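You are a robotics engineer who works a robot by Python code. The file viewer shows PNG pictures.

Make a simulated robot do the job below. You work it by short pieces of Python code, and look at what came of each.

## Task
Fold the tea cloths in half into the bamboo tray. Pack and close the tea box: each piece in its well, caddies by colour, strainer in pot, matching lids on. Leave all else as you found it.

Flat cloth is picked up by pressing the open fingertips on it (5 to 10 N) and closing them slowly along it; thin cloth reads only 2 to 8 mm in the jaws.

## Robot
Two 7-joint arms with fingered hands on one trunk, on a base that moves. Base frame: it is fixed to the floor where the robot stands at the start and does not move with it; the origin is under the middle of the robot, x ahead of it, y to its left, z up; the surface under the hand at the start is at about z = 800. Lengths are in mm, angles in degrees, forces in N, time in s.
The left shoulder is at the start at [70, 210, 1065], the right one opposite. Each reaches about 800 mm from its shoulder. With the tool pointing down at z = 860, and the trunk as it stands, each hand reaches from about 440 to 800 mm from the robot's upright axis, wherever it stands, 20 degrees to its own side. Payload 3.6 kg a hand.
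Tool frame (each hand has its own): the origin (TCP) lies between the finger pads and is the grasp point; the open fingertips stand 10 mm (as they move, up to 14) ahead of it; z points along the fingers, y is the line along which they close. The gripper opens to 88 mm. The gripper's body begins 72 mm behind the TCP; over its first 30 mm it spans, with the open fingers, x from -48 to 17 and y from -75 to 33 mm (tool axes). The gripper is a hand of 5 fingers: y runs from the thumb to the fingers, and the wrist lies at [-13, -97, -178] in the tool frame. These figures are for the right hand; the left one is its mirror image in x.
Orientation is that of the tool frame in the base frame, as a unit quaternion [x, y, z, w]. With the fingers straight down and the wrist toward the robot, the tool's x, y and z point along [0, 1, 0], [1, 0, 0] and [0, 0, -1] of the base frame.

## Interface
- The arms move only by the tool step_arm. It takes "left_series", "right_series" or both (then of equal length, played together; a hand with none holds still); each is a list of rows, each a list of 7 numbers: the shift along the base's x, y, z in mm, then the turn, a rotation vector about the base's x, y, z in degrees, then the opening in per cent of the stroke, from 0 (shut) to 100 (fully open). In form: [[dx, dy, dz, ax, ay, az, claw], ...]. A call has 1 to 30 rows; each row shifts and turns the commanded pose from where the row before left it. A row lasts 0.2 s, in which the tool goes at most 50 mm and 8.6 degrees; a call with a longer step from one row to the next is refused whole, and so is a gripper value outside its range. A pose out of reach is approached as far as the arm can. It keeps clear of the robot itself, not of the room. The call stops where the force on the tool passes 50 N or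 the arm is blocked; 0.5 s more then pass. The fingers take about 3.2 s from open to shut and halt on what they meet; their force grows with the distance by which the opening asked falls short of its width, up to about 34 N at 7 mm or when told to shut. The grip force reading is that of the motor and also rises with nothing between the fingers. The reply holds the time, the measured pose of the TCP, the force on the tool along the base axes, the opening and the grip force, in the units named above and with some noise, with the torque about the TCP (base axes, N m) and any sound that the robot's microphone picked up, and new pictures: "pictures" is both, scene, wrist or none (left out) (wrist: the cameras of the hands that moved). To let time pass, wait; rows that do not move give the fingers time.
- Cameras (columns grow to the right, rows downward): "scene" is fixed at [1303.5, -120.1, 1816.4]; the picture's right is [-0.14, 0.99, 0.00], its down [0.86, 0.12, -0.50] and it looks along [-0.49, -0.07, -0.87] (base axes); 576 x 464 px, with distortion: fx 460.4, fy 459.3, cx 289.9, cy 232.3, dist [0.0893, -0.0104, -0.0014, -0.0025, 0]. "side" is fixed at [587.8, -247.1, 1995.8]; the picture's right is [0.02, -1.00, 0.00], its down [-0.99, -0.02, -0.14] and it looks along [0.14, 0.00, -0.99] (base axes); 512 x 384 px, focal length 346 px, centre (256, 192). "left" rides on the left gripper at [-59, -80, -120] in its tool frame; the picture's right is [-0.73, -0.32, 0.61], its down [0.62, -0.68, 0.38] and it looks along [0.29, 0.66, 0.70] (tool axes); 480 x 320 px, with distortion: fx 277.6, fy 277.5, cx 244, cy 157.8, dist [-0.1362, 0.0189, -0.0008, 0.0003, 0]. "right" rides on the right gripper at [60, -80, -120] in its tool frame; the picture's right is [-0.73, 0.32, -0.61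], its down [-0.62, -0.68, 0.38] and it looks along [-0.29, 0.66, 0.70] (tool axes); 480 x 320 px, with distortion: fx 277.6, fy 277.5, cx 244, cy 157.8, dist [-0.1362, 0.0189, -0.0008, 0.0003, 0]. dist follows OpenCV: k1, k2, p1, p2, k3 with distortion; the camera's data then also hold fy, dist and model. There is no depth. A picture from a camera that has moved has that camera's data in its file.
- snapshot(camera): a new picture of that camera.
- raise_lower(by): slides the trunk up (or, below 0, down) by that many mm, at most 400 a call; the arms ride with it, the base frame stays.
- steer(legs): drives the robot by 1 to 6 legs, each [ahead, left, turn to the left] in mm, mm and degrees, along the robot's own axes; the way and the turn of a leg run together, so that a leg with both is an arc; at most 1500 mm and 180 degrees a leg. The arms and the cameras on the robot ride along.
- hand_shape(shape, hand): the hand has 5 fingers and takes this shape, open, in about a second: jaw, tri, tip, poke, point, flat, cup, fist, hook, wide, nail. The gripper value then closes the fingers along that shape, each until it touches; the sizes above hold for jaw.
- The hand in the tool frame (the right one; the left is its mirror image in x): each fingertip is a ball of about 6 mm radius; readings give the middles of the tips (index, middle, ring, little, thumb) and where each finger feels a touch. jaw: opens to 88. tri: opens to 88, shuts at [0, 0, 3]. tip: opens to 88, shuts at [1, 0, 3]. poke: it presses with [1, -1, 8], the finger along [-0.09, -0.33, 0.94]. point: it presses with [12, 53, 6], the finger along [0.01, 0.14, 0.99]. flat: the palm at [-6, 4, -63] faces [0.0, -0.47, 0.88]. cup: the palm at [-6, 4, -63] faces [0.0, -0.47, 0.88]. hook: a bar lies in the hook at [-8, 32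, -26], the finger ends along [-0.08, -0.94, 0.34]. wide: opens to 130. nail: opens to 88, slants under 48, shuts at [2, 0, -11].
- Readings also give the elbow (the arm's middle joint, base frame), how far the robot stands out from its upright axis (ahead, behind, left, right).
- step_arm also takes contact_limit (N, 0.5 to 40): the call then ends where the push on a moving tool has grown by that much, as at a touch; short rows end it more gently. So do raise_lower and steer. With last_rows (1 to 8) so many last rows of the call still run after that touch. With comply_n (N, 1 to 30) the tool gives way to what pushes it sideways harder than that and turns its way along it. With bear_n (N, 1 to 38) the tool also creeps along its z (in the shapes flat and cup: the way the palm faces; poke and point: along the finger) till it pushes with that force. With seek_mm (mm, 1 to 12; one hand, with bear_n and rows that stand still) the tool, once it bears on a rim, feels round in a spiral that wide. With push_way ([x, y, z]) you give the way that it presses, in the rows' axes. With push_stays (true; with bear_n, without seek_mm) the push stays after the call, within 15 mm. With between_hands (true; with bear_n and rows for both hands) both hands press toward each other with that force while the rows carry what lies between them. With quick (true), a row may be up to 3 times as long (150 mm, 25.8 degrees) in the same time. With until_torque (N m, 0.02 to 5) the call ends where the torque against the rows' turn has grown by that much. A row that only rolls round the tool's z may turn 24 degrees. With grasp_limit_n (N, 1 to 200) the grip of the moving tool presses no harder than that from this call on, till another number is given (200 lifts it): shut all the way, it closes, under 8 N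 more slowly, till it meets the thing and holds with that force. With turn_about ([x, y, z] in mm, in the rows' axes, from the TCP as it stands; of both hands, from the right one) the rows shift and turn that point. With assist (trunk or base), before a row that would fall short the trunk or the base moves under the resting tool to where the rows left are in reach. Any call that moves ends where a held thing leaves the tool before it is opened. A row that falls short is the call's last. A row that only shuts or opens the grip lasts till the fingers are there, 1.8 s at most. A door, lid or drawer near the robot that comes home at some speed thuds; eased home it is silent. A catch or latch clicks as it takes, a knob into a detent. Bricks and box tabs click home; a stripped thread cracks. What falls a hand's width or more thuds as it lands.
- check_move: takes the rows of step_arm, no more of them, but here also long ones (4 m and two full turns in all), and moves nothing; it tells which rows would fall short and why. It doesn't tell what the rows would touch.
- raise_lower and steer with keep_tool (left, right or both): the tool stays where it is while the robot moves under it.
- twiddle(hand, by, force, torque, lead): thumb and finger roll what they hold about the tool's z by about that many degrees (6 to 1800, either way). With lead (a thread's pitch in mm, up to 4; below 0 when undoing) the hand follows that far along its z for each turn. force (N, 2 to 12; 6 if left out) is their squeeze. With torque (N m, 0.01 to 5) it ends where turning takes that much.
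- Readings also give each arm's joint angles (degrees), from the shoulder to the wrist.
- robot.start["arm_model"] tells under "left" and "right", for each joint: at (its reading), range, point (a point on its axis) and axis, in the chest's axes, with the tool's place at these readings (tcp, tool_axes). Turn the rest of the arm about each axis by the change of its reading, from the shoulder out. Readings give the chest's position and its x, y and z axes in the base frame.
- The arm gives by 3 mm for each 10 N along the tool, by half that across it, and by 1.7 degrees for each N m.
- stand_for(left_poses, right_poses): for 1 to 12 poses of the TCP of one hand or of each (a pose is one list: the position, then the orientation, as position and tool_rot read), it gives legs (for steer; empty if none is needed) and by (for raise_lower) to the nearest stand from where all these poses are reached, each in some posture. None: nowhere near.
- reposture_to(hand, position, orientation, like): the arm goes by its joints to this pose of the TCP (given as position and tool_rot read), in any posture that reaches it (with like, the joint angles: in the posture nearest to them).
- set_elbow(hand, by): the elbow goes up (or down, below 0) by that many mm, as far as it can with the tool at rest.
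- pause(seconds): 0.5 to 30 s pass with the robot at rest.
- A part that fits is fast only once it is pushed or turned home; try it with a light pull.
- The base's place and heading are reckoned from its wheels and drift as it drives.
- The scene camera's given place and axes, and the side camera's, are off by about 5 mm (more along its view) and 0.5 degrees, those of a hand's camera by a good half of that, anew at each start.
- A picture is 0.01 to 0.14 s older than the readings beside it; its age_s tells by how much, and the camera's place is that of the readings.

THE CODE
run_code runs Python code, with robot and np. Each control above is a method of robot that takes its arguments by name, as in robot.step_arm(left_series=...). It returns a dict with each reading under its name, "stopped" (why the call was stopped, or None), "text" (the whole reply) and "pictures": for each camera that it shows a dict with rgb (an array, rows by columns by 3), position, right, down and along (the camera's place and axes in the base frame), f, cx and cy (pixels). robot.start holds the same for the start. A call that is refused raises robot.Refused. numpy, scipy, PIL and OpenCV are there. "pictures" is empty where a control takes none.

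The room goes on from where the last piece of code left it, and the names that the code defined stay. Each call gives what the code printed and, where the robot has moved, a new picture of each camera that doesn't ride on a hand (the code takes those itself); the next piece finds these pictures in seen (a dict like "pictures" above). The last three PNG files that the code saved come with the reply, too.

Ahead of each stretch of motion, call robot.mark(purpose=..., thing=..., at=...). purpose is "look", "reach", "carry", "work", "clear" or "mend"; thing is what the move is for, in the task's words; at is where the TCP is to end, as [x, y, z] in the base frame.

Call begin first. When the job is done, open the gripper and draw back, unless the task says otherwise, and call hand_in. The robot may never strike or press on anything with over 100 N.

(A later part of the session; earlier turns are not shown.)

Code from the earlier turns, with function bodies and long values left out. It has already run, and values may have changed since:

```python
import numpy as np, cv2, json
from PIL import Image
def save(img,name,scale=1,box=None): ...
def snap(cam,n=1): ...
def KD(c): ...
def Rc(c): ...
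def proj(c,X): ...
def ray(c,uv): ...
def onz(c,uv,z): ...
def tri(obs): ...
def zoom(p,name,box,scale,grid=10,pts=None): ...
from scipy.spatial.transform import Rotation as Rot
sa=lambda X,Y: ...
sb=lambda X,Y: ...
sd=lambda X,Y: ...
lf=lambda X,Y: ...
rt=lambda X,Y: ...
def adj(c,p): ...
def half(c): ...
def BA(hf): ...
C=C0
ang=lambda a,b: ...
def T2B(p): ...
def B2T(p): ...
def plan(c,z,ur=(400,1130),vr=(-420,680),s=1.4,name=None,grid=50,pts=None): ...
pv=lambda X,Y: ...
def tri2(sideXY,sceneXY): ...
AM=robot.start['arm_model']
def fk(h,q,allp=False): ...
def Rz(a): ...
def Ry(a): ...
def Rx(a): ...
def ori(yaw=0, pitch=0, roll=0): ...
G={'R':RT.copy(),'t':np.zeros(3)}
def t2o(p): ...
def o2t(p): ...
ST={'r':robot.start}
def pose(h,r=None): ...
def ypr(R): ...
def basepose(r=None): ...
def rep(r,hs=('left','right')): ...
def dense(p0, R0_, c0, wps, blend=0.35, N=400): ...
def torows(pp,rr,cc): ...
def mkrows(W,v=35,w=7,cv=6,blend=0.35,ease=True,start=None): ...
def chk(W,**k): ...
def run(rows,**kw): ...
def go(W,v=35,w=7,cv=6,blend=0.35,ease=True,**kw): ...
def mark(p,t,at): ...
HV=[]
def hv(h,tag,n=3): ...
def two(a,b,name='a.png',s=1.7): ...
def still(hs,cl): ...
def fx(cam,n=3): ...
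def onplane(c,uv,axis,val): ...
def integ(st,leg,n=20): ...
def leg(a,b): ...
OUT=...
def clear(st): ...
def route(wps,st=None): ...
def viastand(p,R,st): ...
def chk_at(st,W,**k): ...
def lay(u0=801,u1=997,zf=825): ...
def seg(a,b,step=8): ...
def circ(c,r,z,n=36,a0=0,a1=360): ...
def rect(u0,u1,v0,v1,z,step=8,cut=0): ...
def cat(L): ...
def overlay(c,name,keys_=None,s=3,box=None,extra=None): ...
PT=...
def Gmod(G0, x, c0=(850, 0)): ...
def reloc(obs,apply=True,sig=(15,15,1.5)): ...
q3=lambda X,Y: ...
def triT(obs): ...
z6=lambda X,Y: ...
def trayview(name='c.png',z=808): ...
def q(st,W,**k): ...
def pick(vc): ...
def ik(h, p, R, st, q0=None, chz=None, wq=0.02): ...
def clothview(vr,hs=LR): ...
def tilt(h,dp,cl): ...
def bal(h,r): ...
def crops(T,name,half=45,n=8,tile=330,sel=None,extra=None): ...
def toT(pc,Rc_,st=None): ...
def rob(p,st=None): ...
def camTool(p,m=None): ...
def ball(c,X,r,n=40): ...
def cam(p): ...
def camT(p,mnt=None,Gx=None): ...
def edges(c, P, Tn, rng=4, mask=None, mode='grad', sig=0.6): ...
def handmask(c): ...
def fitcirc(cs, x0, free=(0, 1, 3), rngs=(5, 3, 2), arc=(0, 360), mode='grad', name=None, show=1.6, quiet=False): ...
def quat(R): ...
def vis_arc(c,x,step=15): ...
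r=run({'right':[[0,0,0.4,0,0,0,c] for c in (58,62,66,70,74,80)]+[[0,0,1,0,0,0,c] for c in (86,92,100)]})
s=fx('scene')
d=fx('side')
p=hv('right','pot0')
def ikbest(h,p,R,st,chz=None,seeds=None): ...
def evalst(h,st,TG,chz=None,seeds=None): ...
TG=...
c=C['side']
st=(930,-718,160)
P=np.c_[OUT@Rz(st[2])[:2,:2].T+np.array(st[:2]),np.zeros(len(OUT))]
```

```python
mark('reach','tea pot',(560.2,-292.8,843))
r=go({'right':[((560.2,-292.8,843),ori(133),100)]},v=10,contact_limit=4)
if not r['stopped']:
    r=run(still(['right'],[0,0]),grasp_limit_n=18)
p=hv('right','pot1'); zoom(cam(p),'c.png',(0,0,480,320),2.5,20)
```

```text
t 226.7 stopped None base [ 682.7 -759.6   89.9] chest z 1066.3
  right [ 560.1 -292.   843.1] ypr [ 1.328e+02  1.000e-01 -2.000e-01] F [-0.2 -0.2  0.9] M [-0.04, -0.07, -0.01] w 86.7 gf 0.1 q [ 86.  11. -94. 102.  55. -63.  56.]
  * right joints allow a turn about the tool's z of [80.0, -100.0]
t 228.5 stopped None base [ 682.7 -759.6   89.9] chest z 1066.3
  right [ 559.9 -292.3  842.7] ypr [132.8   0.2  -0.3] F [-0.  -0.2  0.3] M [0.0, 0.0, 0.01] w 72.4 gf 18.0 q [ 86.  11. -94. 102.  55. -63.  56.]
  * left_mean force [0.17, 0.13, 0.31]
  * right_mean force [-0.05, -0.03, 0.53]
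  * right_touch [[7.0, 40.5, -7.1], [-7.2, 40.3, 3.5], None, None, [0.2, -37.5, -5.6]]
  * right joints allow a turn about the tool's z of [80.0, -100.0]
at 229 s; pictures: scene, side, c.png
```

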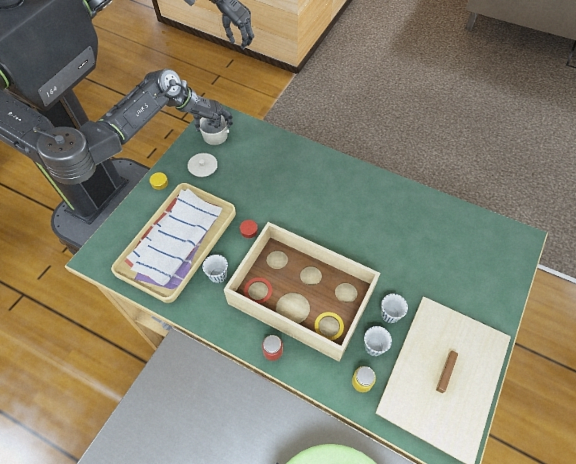

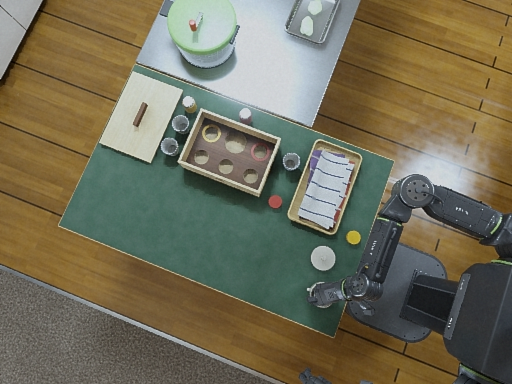

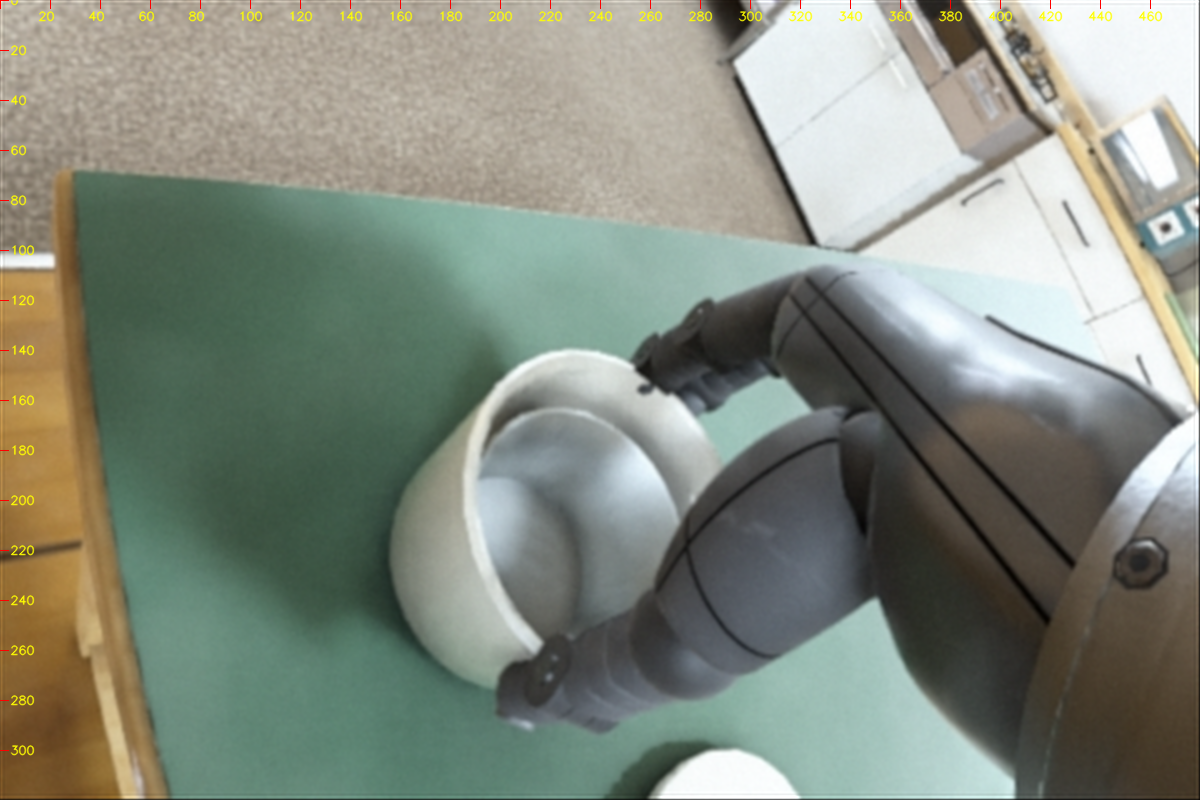

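```python
mark('carry','tea pot',(850,-80,955))
W={'right':[((560,-292.3,875),ori(133),0),((600,-262,925),ori(130),0),((850,-80,955),ori(115),0)]}
chk(W,v=30)
r=go(W,v=30)
p=hv('right','pot2'); overlay(cam(p),'c.png',['boxtop','boxbot','redlid','cup1','wR','wY'])
s=fx('scene'); print(onplane(s,np.array([[99,286.]]),0,1060),onplane(s,np.array([[158,348.]]),0,1060))
```

```text
16 rows: every row is in reach
right fingertips at the last pose, as now bent (base frame): [[756.0, -353.0, 952.0], [770.0, -352.0, 952.0], [788.0, -401.0, 1007.0], [798.0, -400.0, 1012.0], [769.0, -437.0, 952.0]]
t 232.2 stopped None base [ 682.7 -759.6   89.9] chest z 1063.2
  right [850.2 -79.5 955.3] ypr [1.15e+02 1.00e-01 2.00e-01] F [ 0.1  0.7 -1.9] M [-0.07, 0.04, 0.03] w 73.8 gf 18.1 q [ 94.  34. -84.  68.  84. -63.  10.]
  * right_touch [[8.5, 40.1, -6.5], [-7.0, 38.9, 3.4], None, None, [1.8, -37.5, -5.8]]
  * right joints allow a turn about the tool's z of [90.0, -40.0]
[[1060.         -359.16773937  655.92894488]] [[1060.         -328.95192211  120.30914661]]
at 232 s; pictures: scene, side, c.png
```

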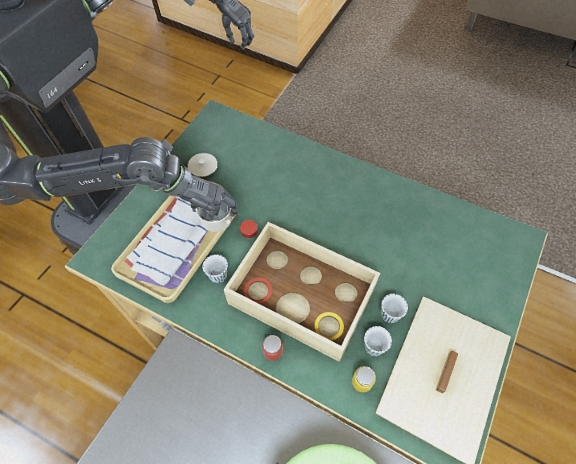

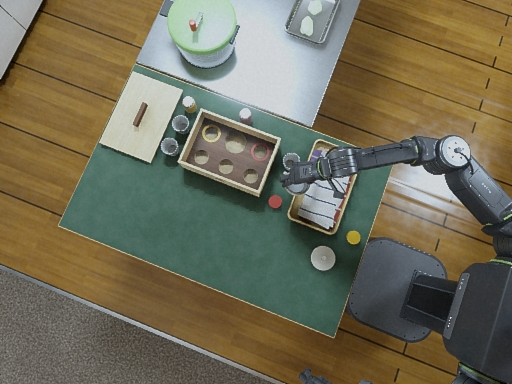

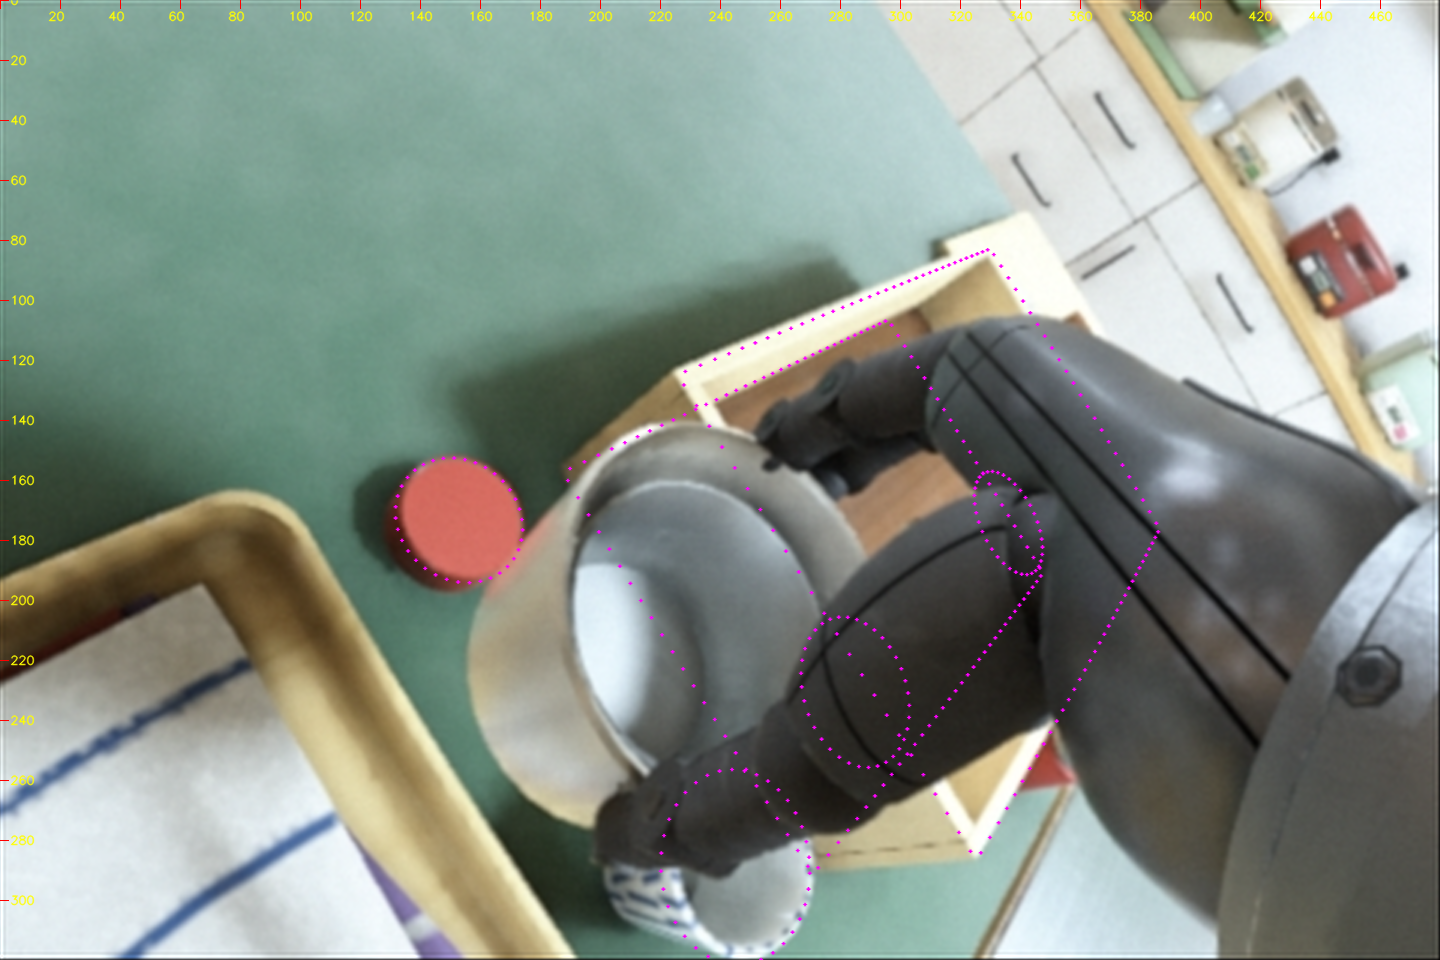

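```python
legs=route([(925,-722,158)])
legs2=route([(810,-758,122),(925,-722,158)])
print(legs,legs2)
for f in np.linspace(0,1,6):
    st=integ(basepose(),legs[0]); st=st[int(f*(len(st)-1))]
    print(np.round(st),np.round(clear(st)),ik('right',*pose('right'),st)[0].round(),round(ik('right',*pose('right'),st)[1],1))
```

```text
[-110. -236.   68.] clear [  49. 1041.]
[ -34. -124.   32.] clear [  67. 1040.]
[ -66. -103.   36.] clear [  49. 1111.]
[[-110.45241889639983, -235.65122421403711, 68.11254571836696]] [[-33.82835927467826, -124.46650241212271, 32.11254571836696], [-66.035652133301, -103.18717965198954, 36.0]]
[ 695. -765.   93.] [ 115. 1041.] [ 94.  38. -84.  71.  83. -63.  13.] 0.0
[ 732. -776.  104.] [ 107. 1056.] [ 95.  50. -85.  79.  80. -64.  20.] 0.0
[ 784. -780.  117.] [  93. 1085.] [ 95.  66. -84.  90.  75. -67.  28.] 0.0
[ 835. -772.  131.] [  79. 1125.] [ 95.  83. -83. 101.  72. -70.  36.] 0.0
[ 883. -753.  144.] [  63. 1173.] [ 96. 101. -82. 111.  70. -74.  41.] 0.0
[ 925. -722.  158.] [  49. 1225.] [ 98. 119. -81. 121.  69. -79.  44.] 0.0
at 232 s; pictures: none, as the robot has not moved
```

```python
mark('carry','tea pot',(850,-80,955))
r=rep(robot.steer(legs=legs,keep_tool='right'))
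p=hv('right','pot3'); overlay(cam(p),'c.png',['boxtop','boxbot','redlid','cup1','wR','wY'])
```

```text
t 242.3 stopped None base [ 933.7 -724.5  158.3] chest z 1065.9
  left [ 403.  -866.5  965. ] ypr [158.5  -0.    0. ] F [ 1.1  0.3 -0.2] M [0.0, 0.15, 0.07] w 23.1 gf 0.1 q [ 125.   87. -110.  128.   76.  -73.   44.]
  right [857.3 -81.3 955.5] ypr [1.154e+02 2.000e-01 1.000e-01] F [-0.2  0.  -1.6] M [-0.03, -0.03, -0.02] w 73.3 gf 18.1 q [ 99. 119. -82. 121.  69. -79.  44.]
  * right_touch [[7.3, 38.9, -4.9], [-7.0, 39.1, 3.4], None, None, [1.3, -37.5, -6.5]]
at 242 s; pictures: scene, side, c.png
```

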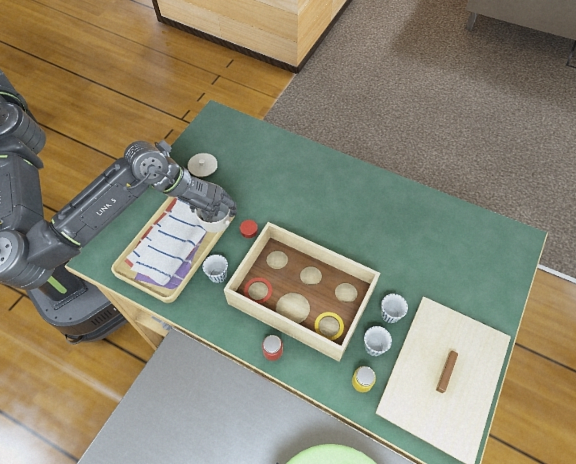

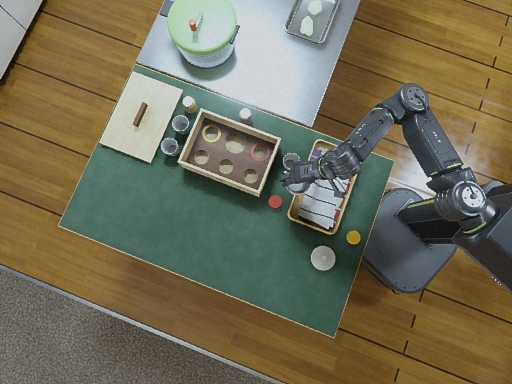

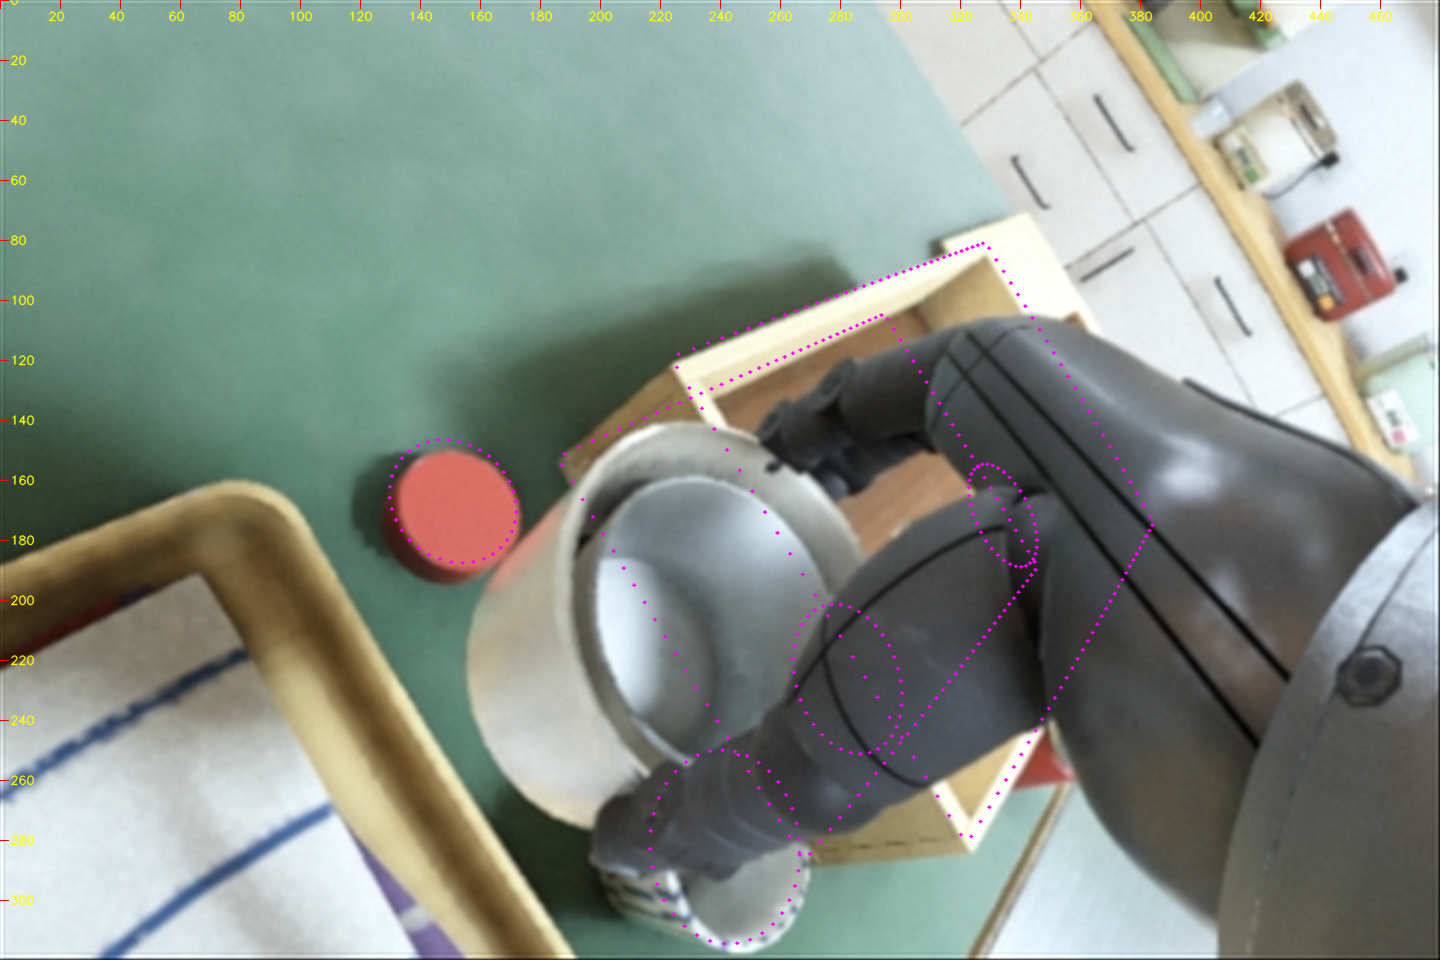

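```python
print(PT)
c=cam(p)
ims=[zoom(c,None,(x-20,y-20,x+20,y+20),12,5) for x,y in [(225,123),(323,280),(329,85),(188,157)]]
Image.fromarray(np.vstack([np.hstack(ims[:2]),np.hstack(ims[2:])])).save('a.png')
```

```text
{'BNR': (785.5, 19.2, 884.5), 'BFR': (981.5, 19.2, 884.5), 'BNL': (785.5, 304.8, 884.5), 'BFL': (981.5, 304.8, 884.5), 'bNR': (785.5, 19.2, 800.3), 'bNL': (785.5, 304.8, 800.3), 'RNR': array([466.58112703,  97.29167525, 802.46522095]), 'RFR': array([715.96347968,  90.27100861, 801.87520739]), 'RFL': array([720.02444701, 337.59468538, 801.86915157]), 'RNL': array([469.58749134, 344.20567103, 802.27800282]), 'WNR': array([465.59098923, 368.61226633, 802.2066665 ]), 'WFR': array([716.18184293, 362.40620333, 802.6898052 ]), 'WFL': array([719.40401942, 610.60370194, 802.34942692]), 'WNL': array([470.39118389, 616.14421344, 802.20086064]), 'bFR': (981.5, 19.2, 800.3)}
at 242 s; pictures: a.png
```

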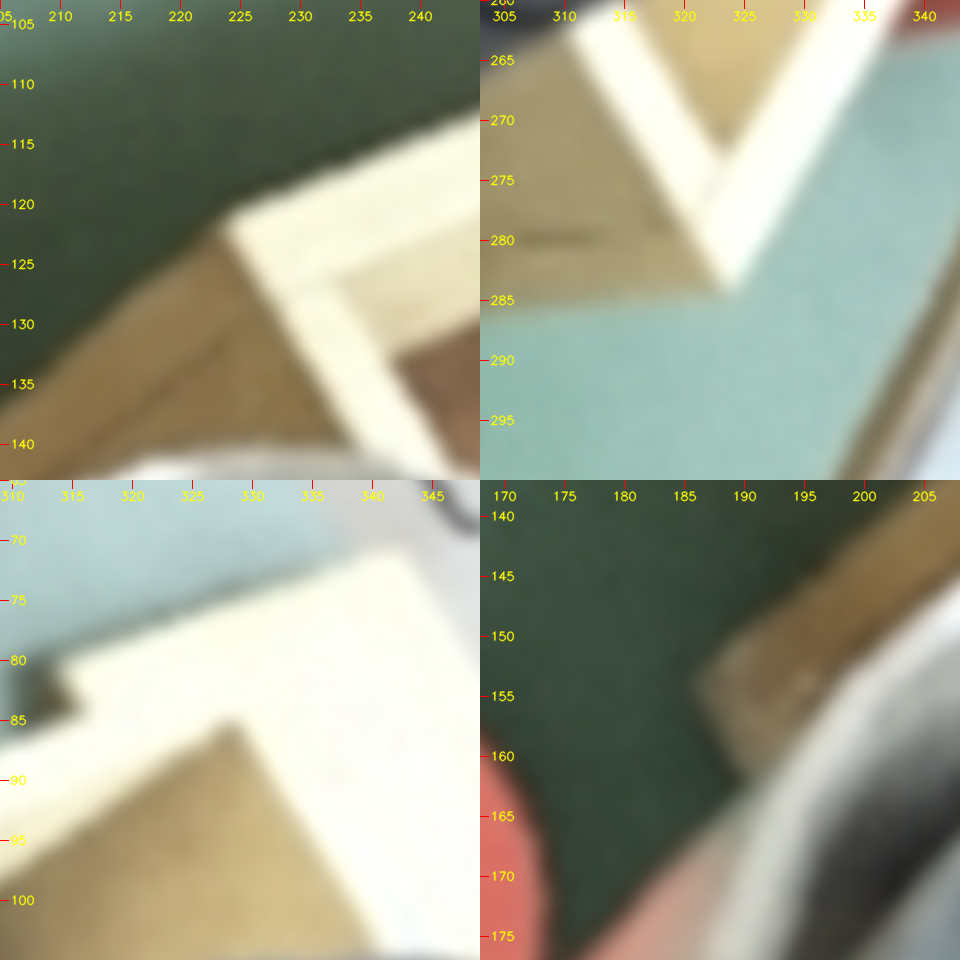

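```python
reloc([(p,'BNR',(223.4,121.7)),(p,'BFR',(323.8,284.6)),(p,(794.5,295.8,884.5),(328.3,84.6)),(p,'bNR',(185.4,153.8)),(p,(972.5,28.2,884.5),(323.5,273.2))],sig=(30,30,2))
c=cam(p); P,R=pose('right'); print(P,basepose())
print(onplane(c,np.array([[223.4,121.7],[323.8,284.6],[328.3,84.6],[323.5,273.2]]),2,884.5))
x,ims=fitcirc(c,(787.6,-39.8,816.5,22.6),name='ret')
# pot rim in the hand
x2,ims2=fitcirc(c,(P[0]-1,P[1]+1.5,P[2]+8,39.5),free=(0,1,2),rngs=(4,2),arc=(130,280),name='ret')
print('rim in tool',R.T@(x2[:3]-P))
Image.fromarray(np.hstack(ims+ims2)).save('a.png')
```

```text
drift [-3.67  1.98 -0.75] res [-0.   0.8 -0.3 -0.6  0.3  1.2 -0.2  1.6 -0.8 -1.7]
[852.61154605 -79.40882899 955.5       ] [ 920.56259809 -723.5021953   157.54227809]
[[784.78750029  19.83599148 884.5       ]
 [982.19041688  19.03933457 884.5       ]
 [792.39775529 297.64396669 884.5       ]
 [974.42327805  27.82022312 884.5       ]]
circle [787.4 -37.1 816.5  22.3] n 72 med 0.23
circle [850.1 -69.5 951.   39.5] n 55 med 0.24
rim in tool [-1.85574149  9.98653117  4.5572654 ]
at 242 s; pictures: a.png
```

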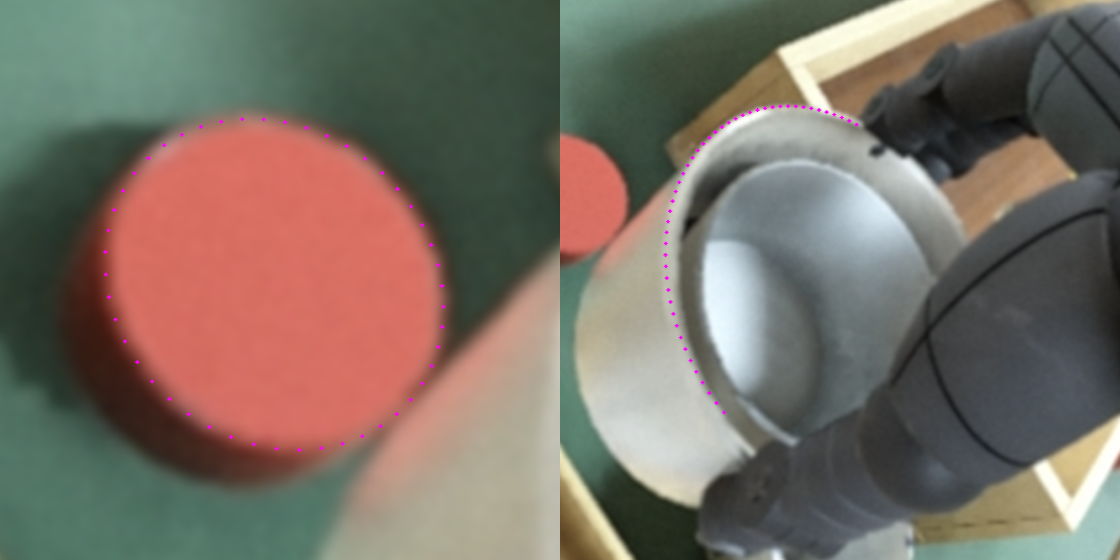

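```python
for pp in (HV[-3],HV[-1]):
    c=cam(pp); Pp=(pp['G']['R'].T@(np.array(pp['st']['right_position'])-pp['G']['t'])); Rp=pp['G']['R'].T@Rot.from_quat(pp['st']['right_tool_rot']).as_matrix()
    x2=fitcirc(c,(Pp[0]-1,Pp[1]+1.5,Pp[2]+8.3,39.5),free=(0,1),rngs=(4,2),arc=(140,280)); print(pp['tag'],Pp,Rp.T@(x2[:3]-Pp))
WELL={'pot':np.array([929.1,162.5]),'red':np.array([929.3,71]),'yel':np.array([929.2,253.6]),'c1':np.array([838,70.7]),'c2':np.array([838,162.]),'c3':np.array([838,253.4])}
off=ori(112)@[0,1.2,0]
tgt=np.r_[WELL['pot']-off[:2],936]
mark('carry','tea pot',(tgt[0],tgt[1],851))
W={'right':[((tgt[0]-10,tgt[1]-35,955),ori(112),0),(tgt,ori(112),0)]}
chk(W,v=30)
r=go(W,v=30)
p=hv('right','pot4')
ex=np.vstack([circ(WELL['pot'],38,827.5,48)[0]]+[circ(WELL[k],25,827.5,36)[0] for k in('c1','c2','c3')])
overlay(cam(p),'c.png',['boxtop','wR','wY'],extra=ex)
```

```text
circle [ 559.6 -292.7  851.    39.5] n 59 med 0.2
pot1 [ 559.92109961 -292.30793315  842.7       ] [ 0.47672962 -0.04213699 -8.30250016]
circle [853.  -76.9 963.8  39.5] n 53 med 0.36
pot3 [852.61154605 -79.40882899 955.5       ] [-1.38191883  2.17936038 -8.29374676]
11 rows: every row is in reach
right fingertips at the last pose, as now bent (base frame): [[918.0, -159.0, 932.0], [932.0, -158.0, 933.0], [948.0, -204.0, 991.0], [958.0, -205.0, 995.0], [928.0, -242.0, 933.0]]
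t 245.6 stopped None base [ 920.6 -723.6  157.5] chest z 1065.4
  right [929.2 159.6 935.9] ypr [112.   -0.2  -0.3] F [-0.1  0.1 -1.8] M [0.01, 0.0, 0.0] w 73.6 gf 17.9 q [ 85.  92. -71.  44.  83. -62.  -4.]
  * right_touch [[6.6, 39.0, -6.3], [-7.9, 38.1, 2.9], None, None, [-0.4, -38.4, -5.0]]
  * right joints allow a turn about the tool's z of [50.0, -10.0]
at 246 s; pictures: scene, side, c.png
```

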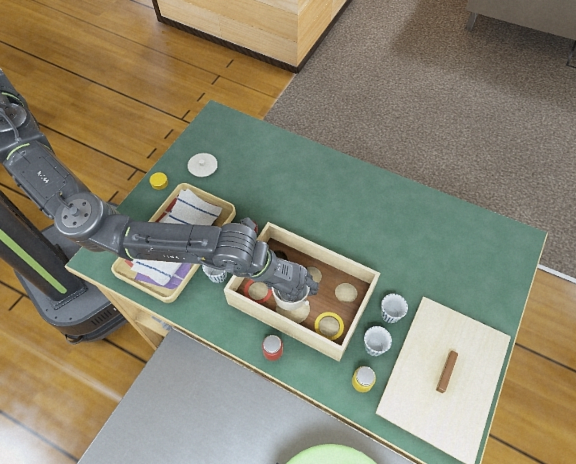

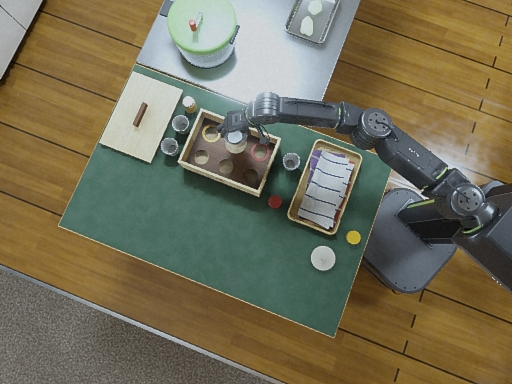

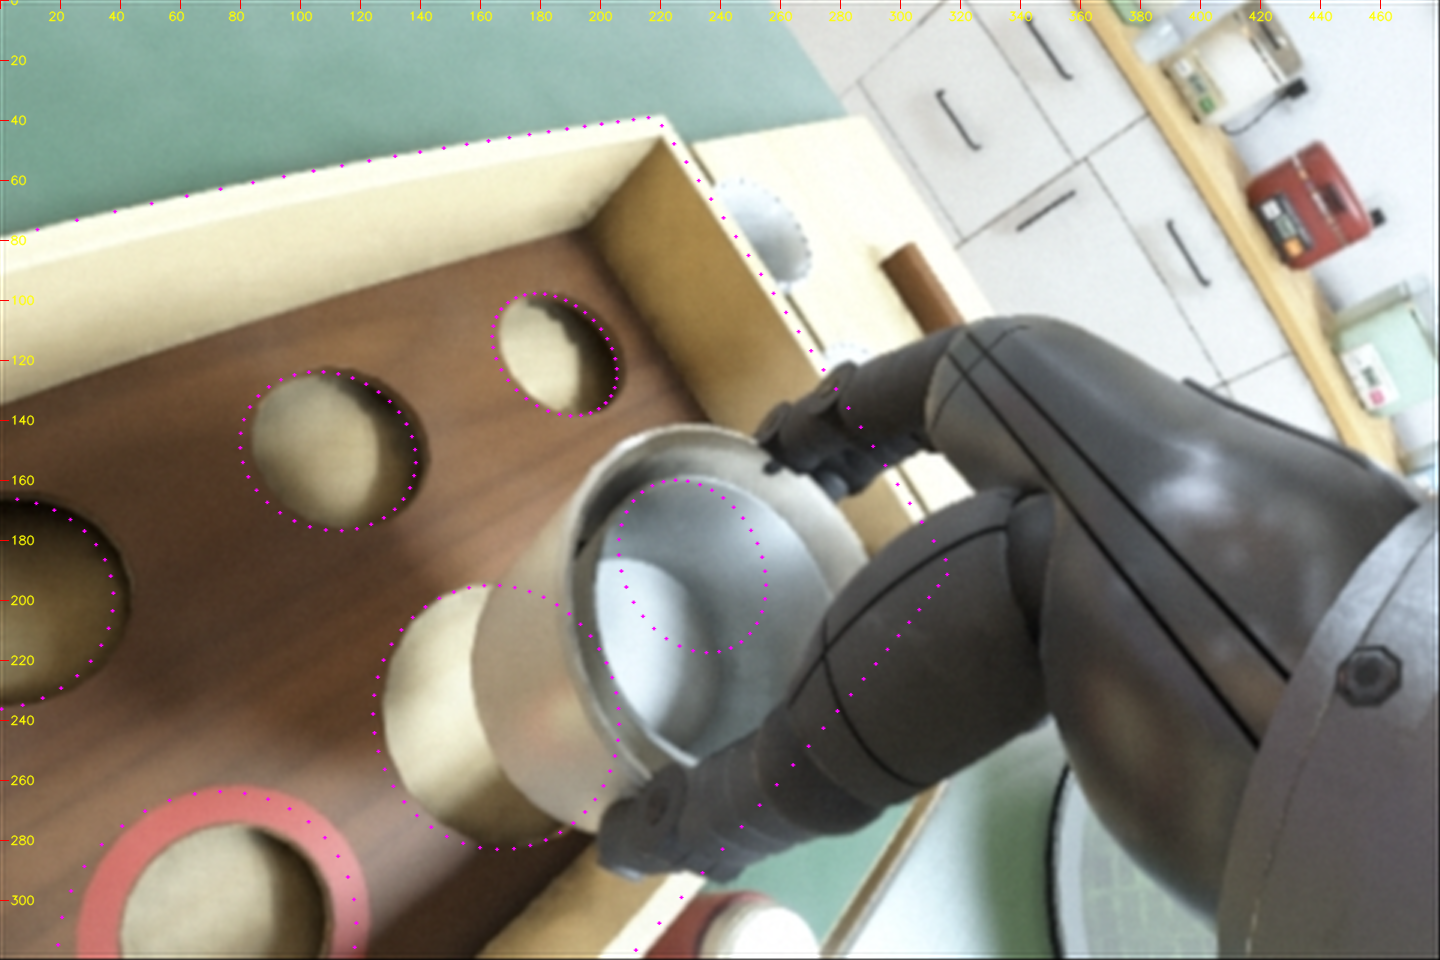

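```python
c=cam(p); P,R=pose('right'); ims=[]; F={}
for k,r0,arc in [('c1',25,(0,360)),('c2',25,(0,360)),('c3',25,(0,360)),('pot',38,(160,330)),('red',32.5,(60,260))]:
    x,im=fitcirc(c,(WELL[k][0],WELL[k][1]+3.5,827.5,r0),free=(0,1,3),rngs=(4,3,2),arc=arc,name='ret'); ims+=im; F[k]=x; print(k,(x[:2]-WELL[k]).round(1))
x,im=fitcirc(c,(P[0],P[1]+1,P[2]-42.7,35),free=(0,1,3),rngs=(4,3,2),arc=(170,320),name='ret'); ims+=im; print('foot',x[:3]-P)
x=fitcirc(c,(P[0],P[1]+1,P[2]-42.7,35),free=(0,1),rngs=(4,3,2),arc=(170,320)); print('foot',x[:3]-P)
c1=cam(HV[-4]); x=fitcirc(c1,(560,-292.6,800.3,35),free=(0,1,3),rngs=(4,3,2),arc=(190,340)); print(HV[-4]['tag'],x)
Image.fromarray(np.vstack([np.hstack(ims[:3]),np.hstack(ims[3:])])).save('a.png')
```

```text
circle [840.   74.6 827.5  24.6] n 39 med 0.23
c1 [2.  3.9]
circle [838.6 166.1 827.5  25.6] n 69 med 0.22
c2 [0.6 4.1]
circle [838.6 257.1 827.5  25.5] n 70 med 0.23
c3 [0.6 3.7]
circle [930.1 165.7 827.5  38.5] n 71 med 0.23
pot [1.  3.2]
circle [930.2  74.7 827.5  32.3] n 65 med 0.01
red [0.9 3.7]
circle [930.2 160.1 893.2  34.8] n 60 med 0.01
foot [  0.96501699   0.52150239 -42.7       ]
circle [930.2 160.4 893.2  35. ] n 62 med 0.08
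foot [  1.01247948   0.77697957 -42.7       ]
circle [ 559.  -291.2  800.3   35.2] n 61 med 0.03
pot1 [ 558.97428614 -291.23061194  800.3          35.18377195]
at 246 s; pictures: a.png
```

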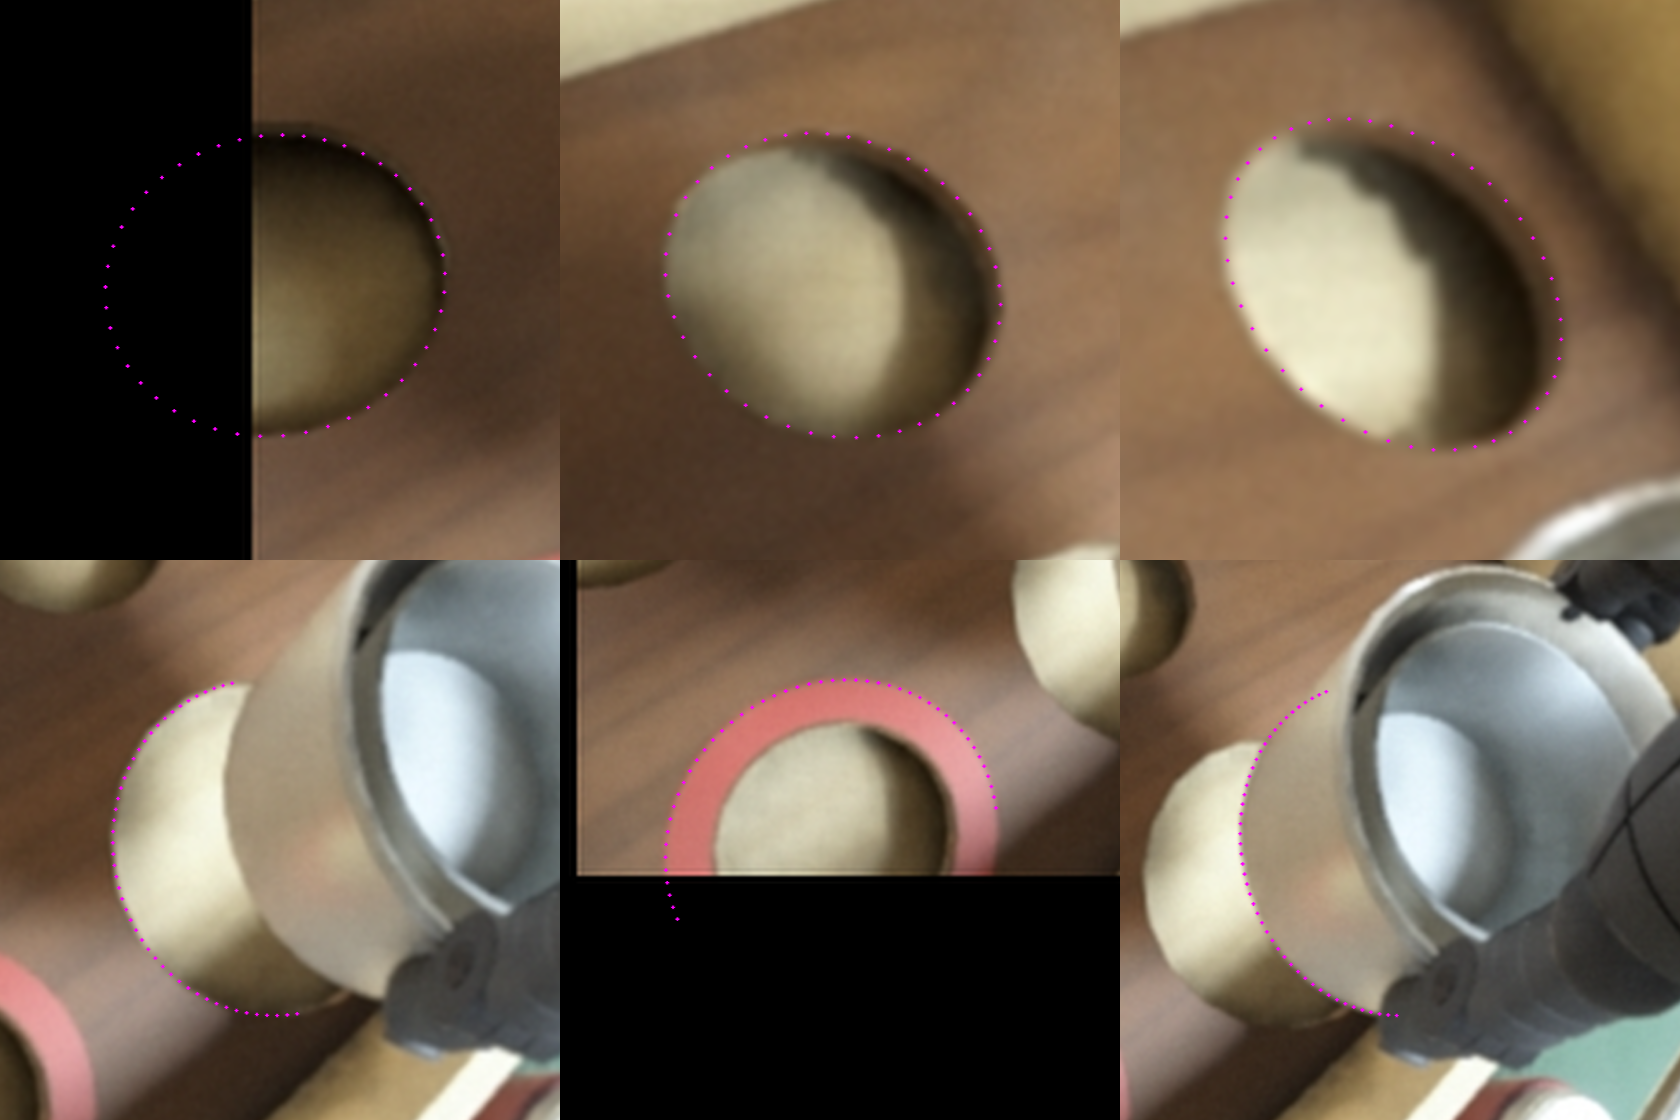

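```python
def shiftG(x,ps=()):
    G.update(Gmod(dict(G),x))
    for p_ in ps: p_['G']={k:v.copy() for k,v in G.items()}
shiftG((-0.9,-3.6,0),[p])
tg=np.array([929.2-1.0,162.2-0.7])
mark('carry','tea pot',(*tg,851))
r=go({'right':[((*tg,915),ori(112),0),((*tg,880),ori(112),0)]},v=20)
r=go({'right':[((*tg,846),ori(112),0)]},v=5,contact_limit=4)
p=hv('right','pot5'); overlay(cam(p),'c.png',['boxtop','wR','wY'],extra=ex)
```

```text
t 247.1 stopped None base [ 919.7 -727.2  157.5] chest z 1065.5
  right [928.3 161.6 879.6] ypr [111.9   0.2   0.3] F [-0.3 -0.1 -1.6] M [-0.01, -0.05, -0.02] w 73.4 gf 18.0 q [ 76.  92. -79.  41.  97. -51.  -6.]
  * right_touch [[6.4, 39.4, -6.0], [-7.5, 39.3, 2.5], None, None, [-0.4, -38.6, -6.0]]
  * right joints allow a turn about the tool's z of [70.0, -10.0]
t 249.5 stopped stopped in row 9 (right hand): the force on the tool changed by as much as was asked; the commanded pose now lies on the row's line, as far along as the tool got base [ 919.7 -727.2  157.5] chest z 1065.4
  right [928. 162. 851.] ypr [ 1.12e+02  2.00e-01 -1.00e-01] F [ 0.1  0.5 -1.6] M [0.0, 0.03, 0.02] w 73.4 gf 18.0 q [ 72.  91. -83.  40. 103. -46.  -7.]
  * right_touch [[8.1, 39.6, -7.1], [-8.4, 38.9, 2.7], None, None, [1.7, -38.2, -5.7]]
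  * right joints allow a turn about the tool's z of [70.0, -10.0]
  * stopped in row 9 (right hand) the force on the tool changed by as much as was asked; the commanded pose now lies on the row's line, as far along as the tool got
at 249 s; pictures: scene, side, c.png
```

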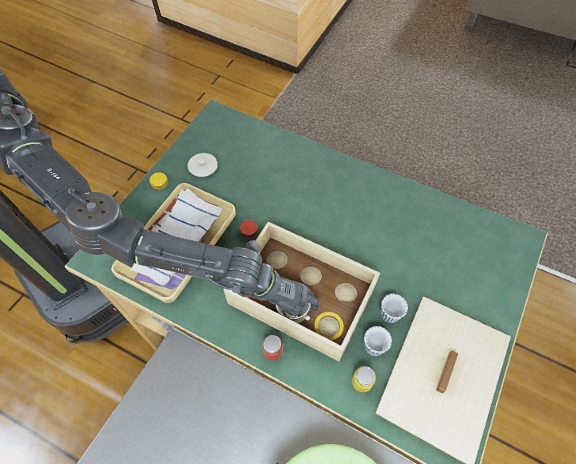

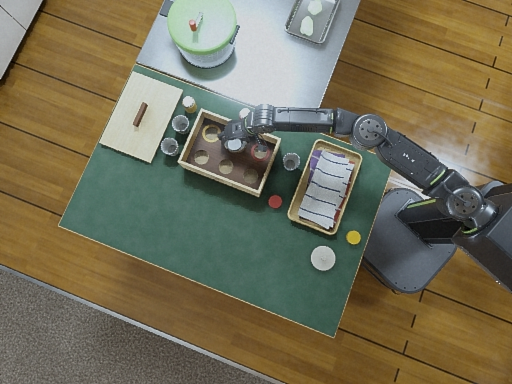

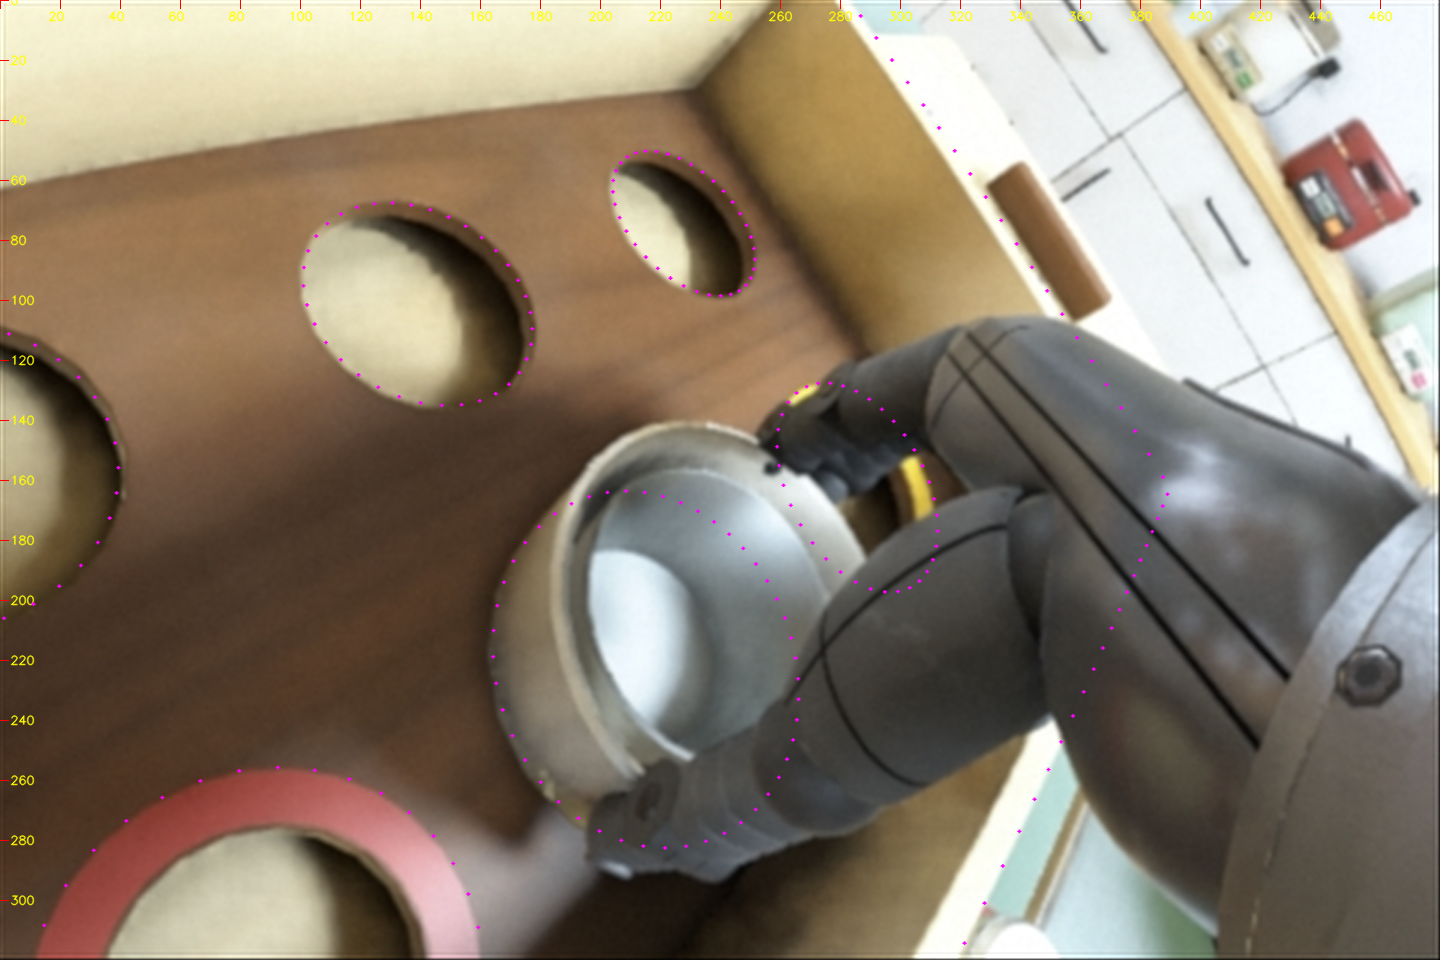

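```python
P,R=pose('right')
mark('clear','tea pot',(P[0],P[1],905))
r=run(still(['right'],[100]))
mark('reach','red caddy',(1030,166.5,839))
W={'right':[((P[0],P[1],912),ori(110),100),((985,163,918),ori(97),85),((1029.8,165,900),ori(88),76)]}
chk({'right':W['right']+[((1029.8,166.7,839),ori(88),76)]},v=25)
r=go(W,v=25,blend=0.3)
p=hv('right','redcad0')
overlay(cam(p),'c.png',['boxtop'],extra=np.vstack([circ((1029.8,166.7),18,855,36)[0],circ((1029.8,166.7),21.5,800.3,36)[0],circ(WELL['pot'],39.5,859,48)[0]]))
```

```text
t 251.3 stopped None base [ 919.7 -727.2  157.5] chest z 1065.5
  right [927.9 161.9 851.3] ypr [ 1.12e+02  1.00e-01 -1.00e-01] F [-0.4  0.2 -0.3] M [-0.03, -0.04, -0.01] w 85.5 gf 0.0 q [ 72.  91. -83.  40. 103. -46.  -7.]
  * left_mean force [0.63, 0.1, -0.26]
  * right_mean force [-0.1, 0.66, -0.14]
  * right joints allow a turn about the tool's z of [70.0, -10.0]
12 rows: every row is in reach
right fingertips at the last pose, as now bent (base frame): [[1038.0, -179.0, 836.0], [1051.0, -183.0, 835.0], [1043.0, -240.0, 885.0], [1051.0, -244.0, 890.0], [1007.0, -273.0, 837.0]]
t 253.7 stopped None base [ 919.7 -727.2  157.5] chest z 1065.5
  right [1029.4  164.6  899.8] ypr [88.2 -0.2 -0.2] F [-0.6 -0.2 -0.4] M [0.02, -0.08, -0.03] w 67.2 gf 0.0 q [ 75.  98. -77.  41.  83. -55.  16.]
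  * right joints allow a turn about the tool's z of [50.0, -20.0]
at 254 s; pictures: scene, side, c.png
```

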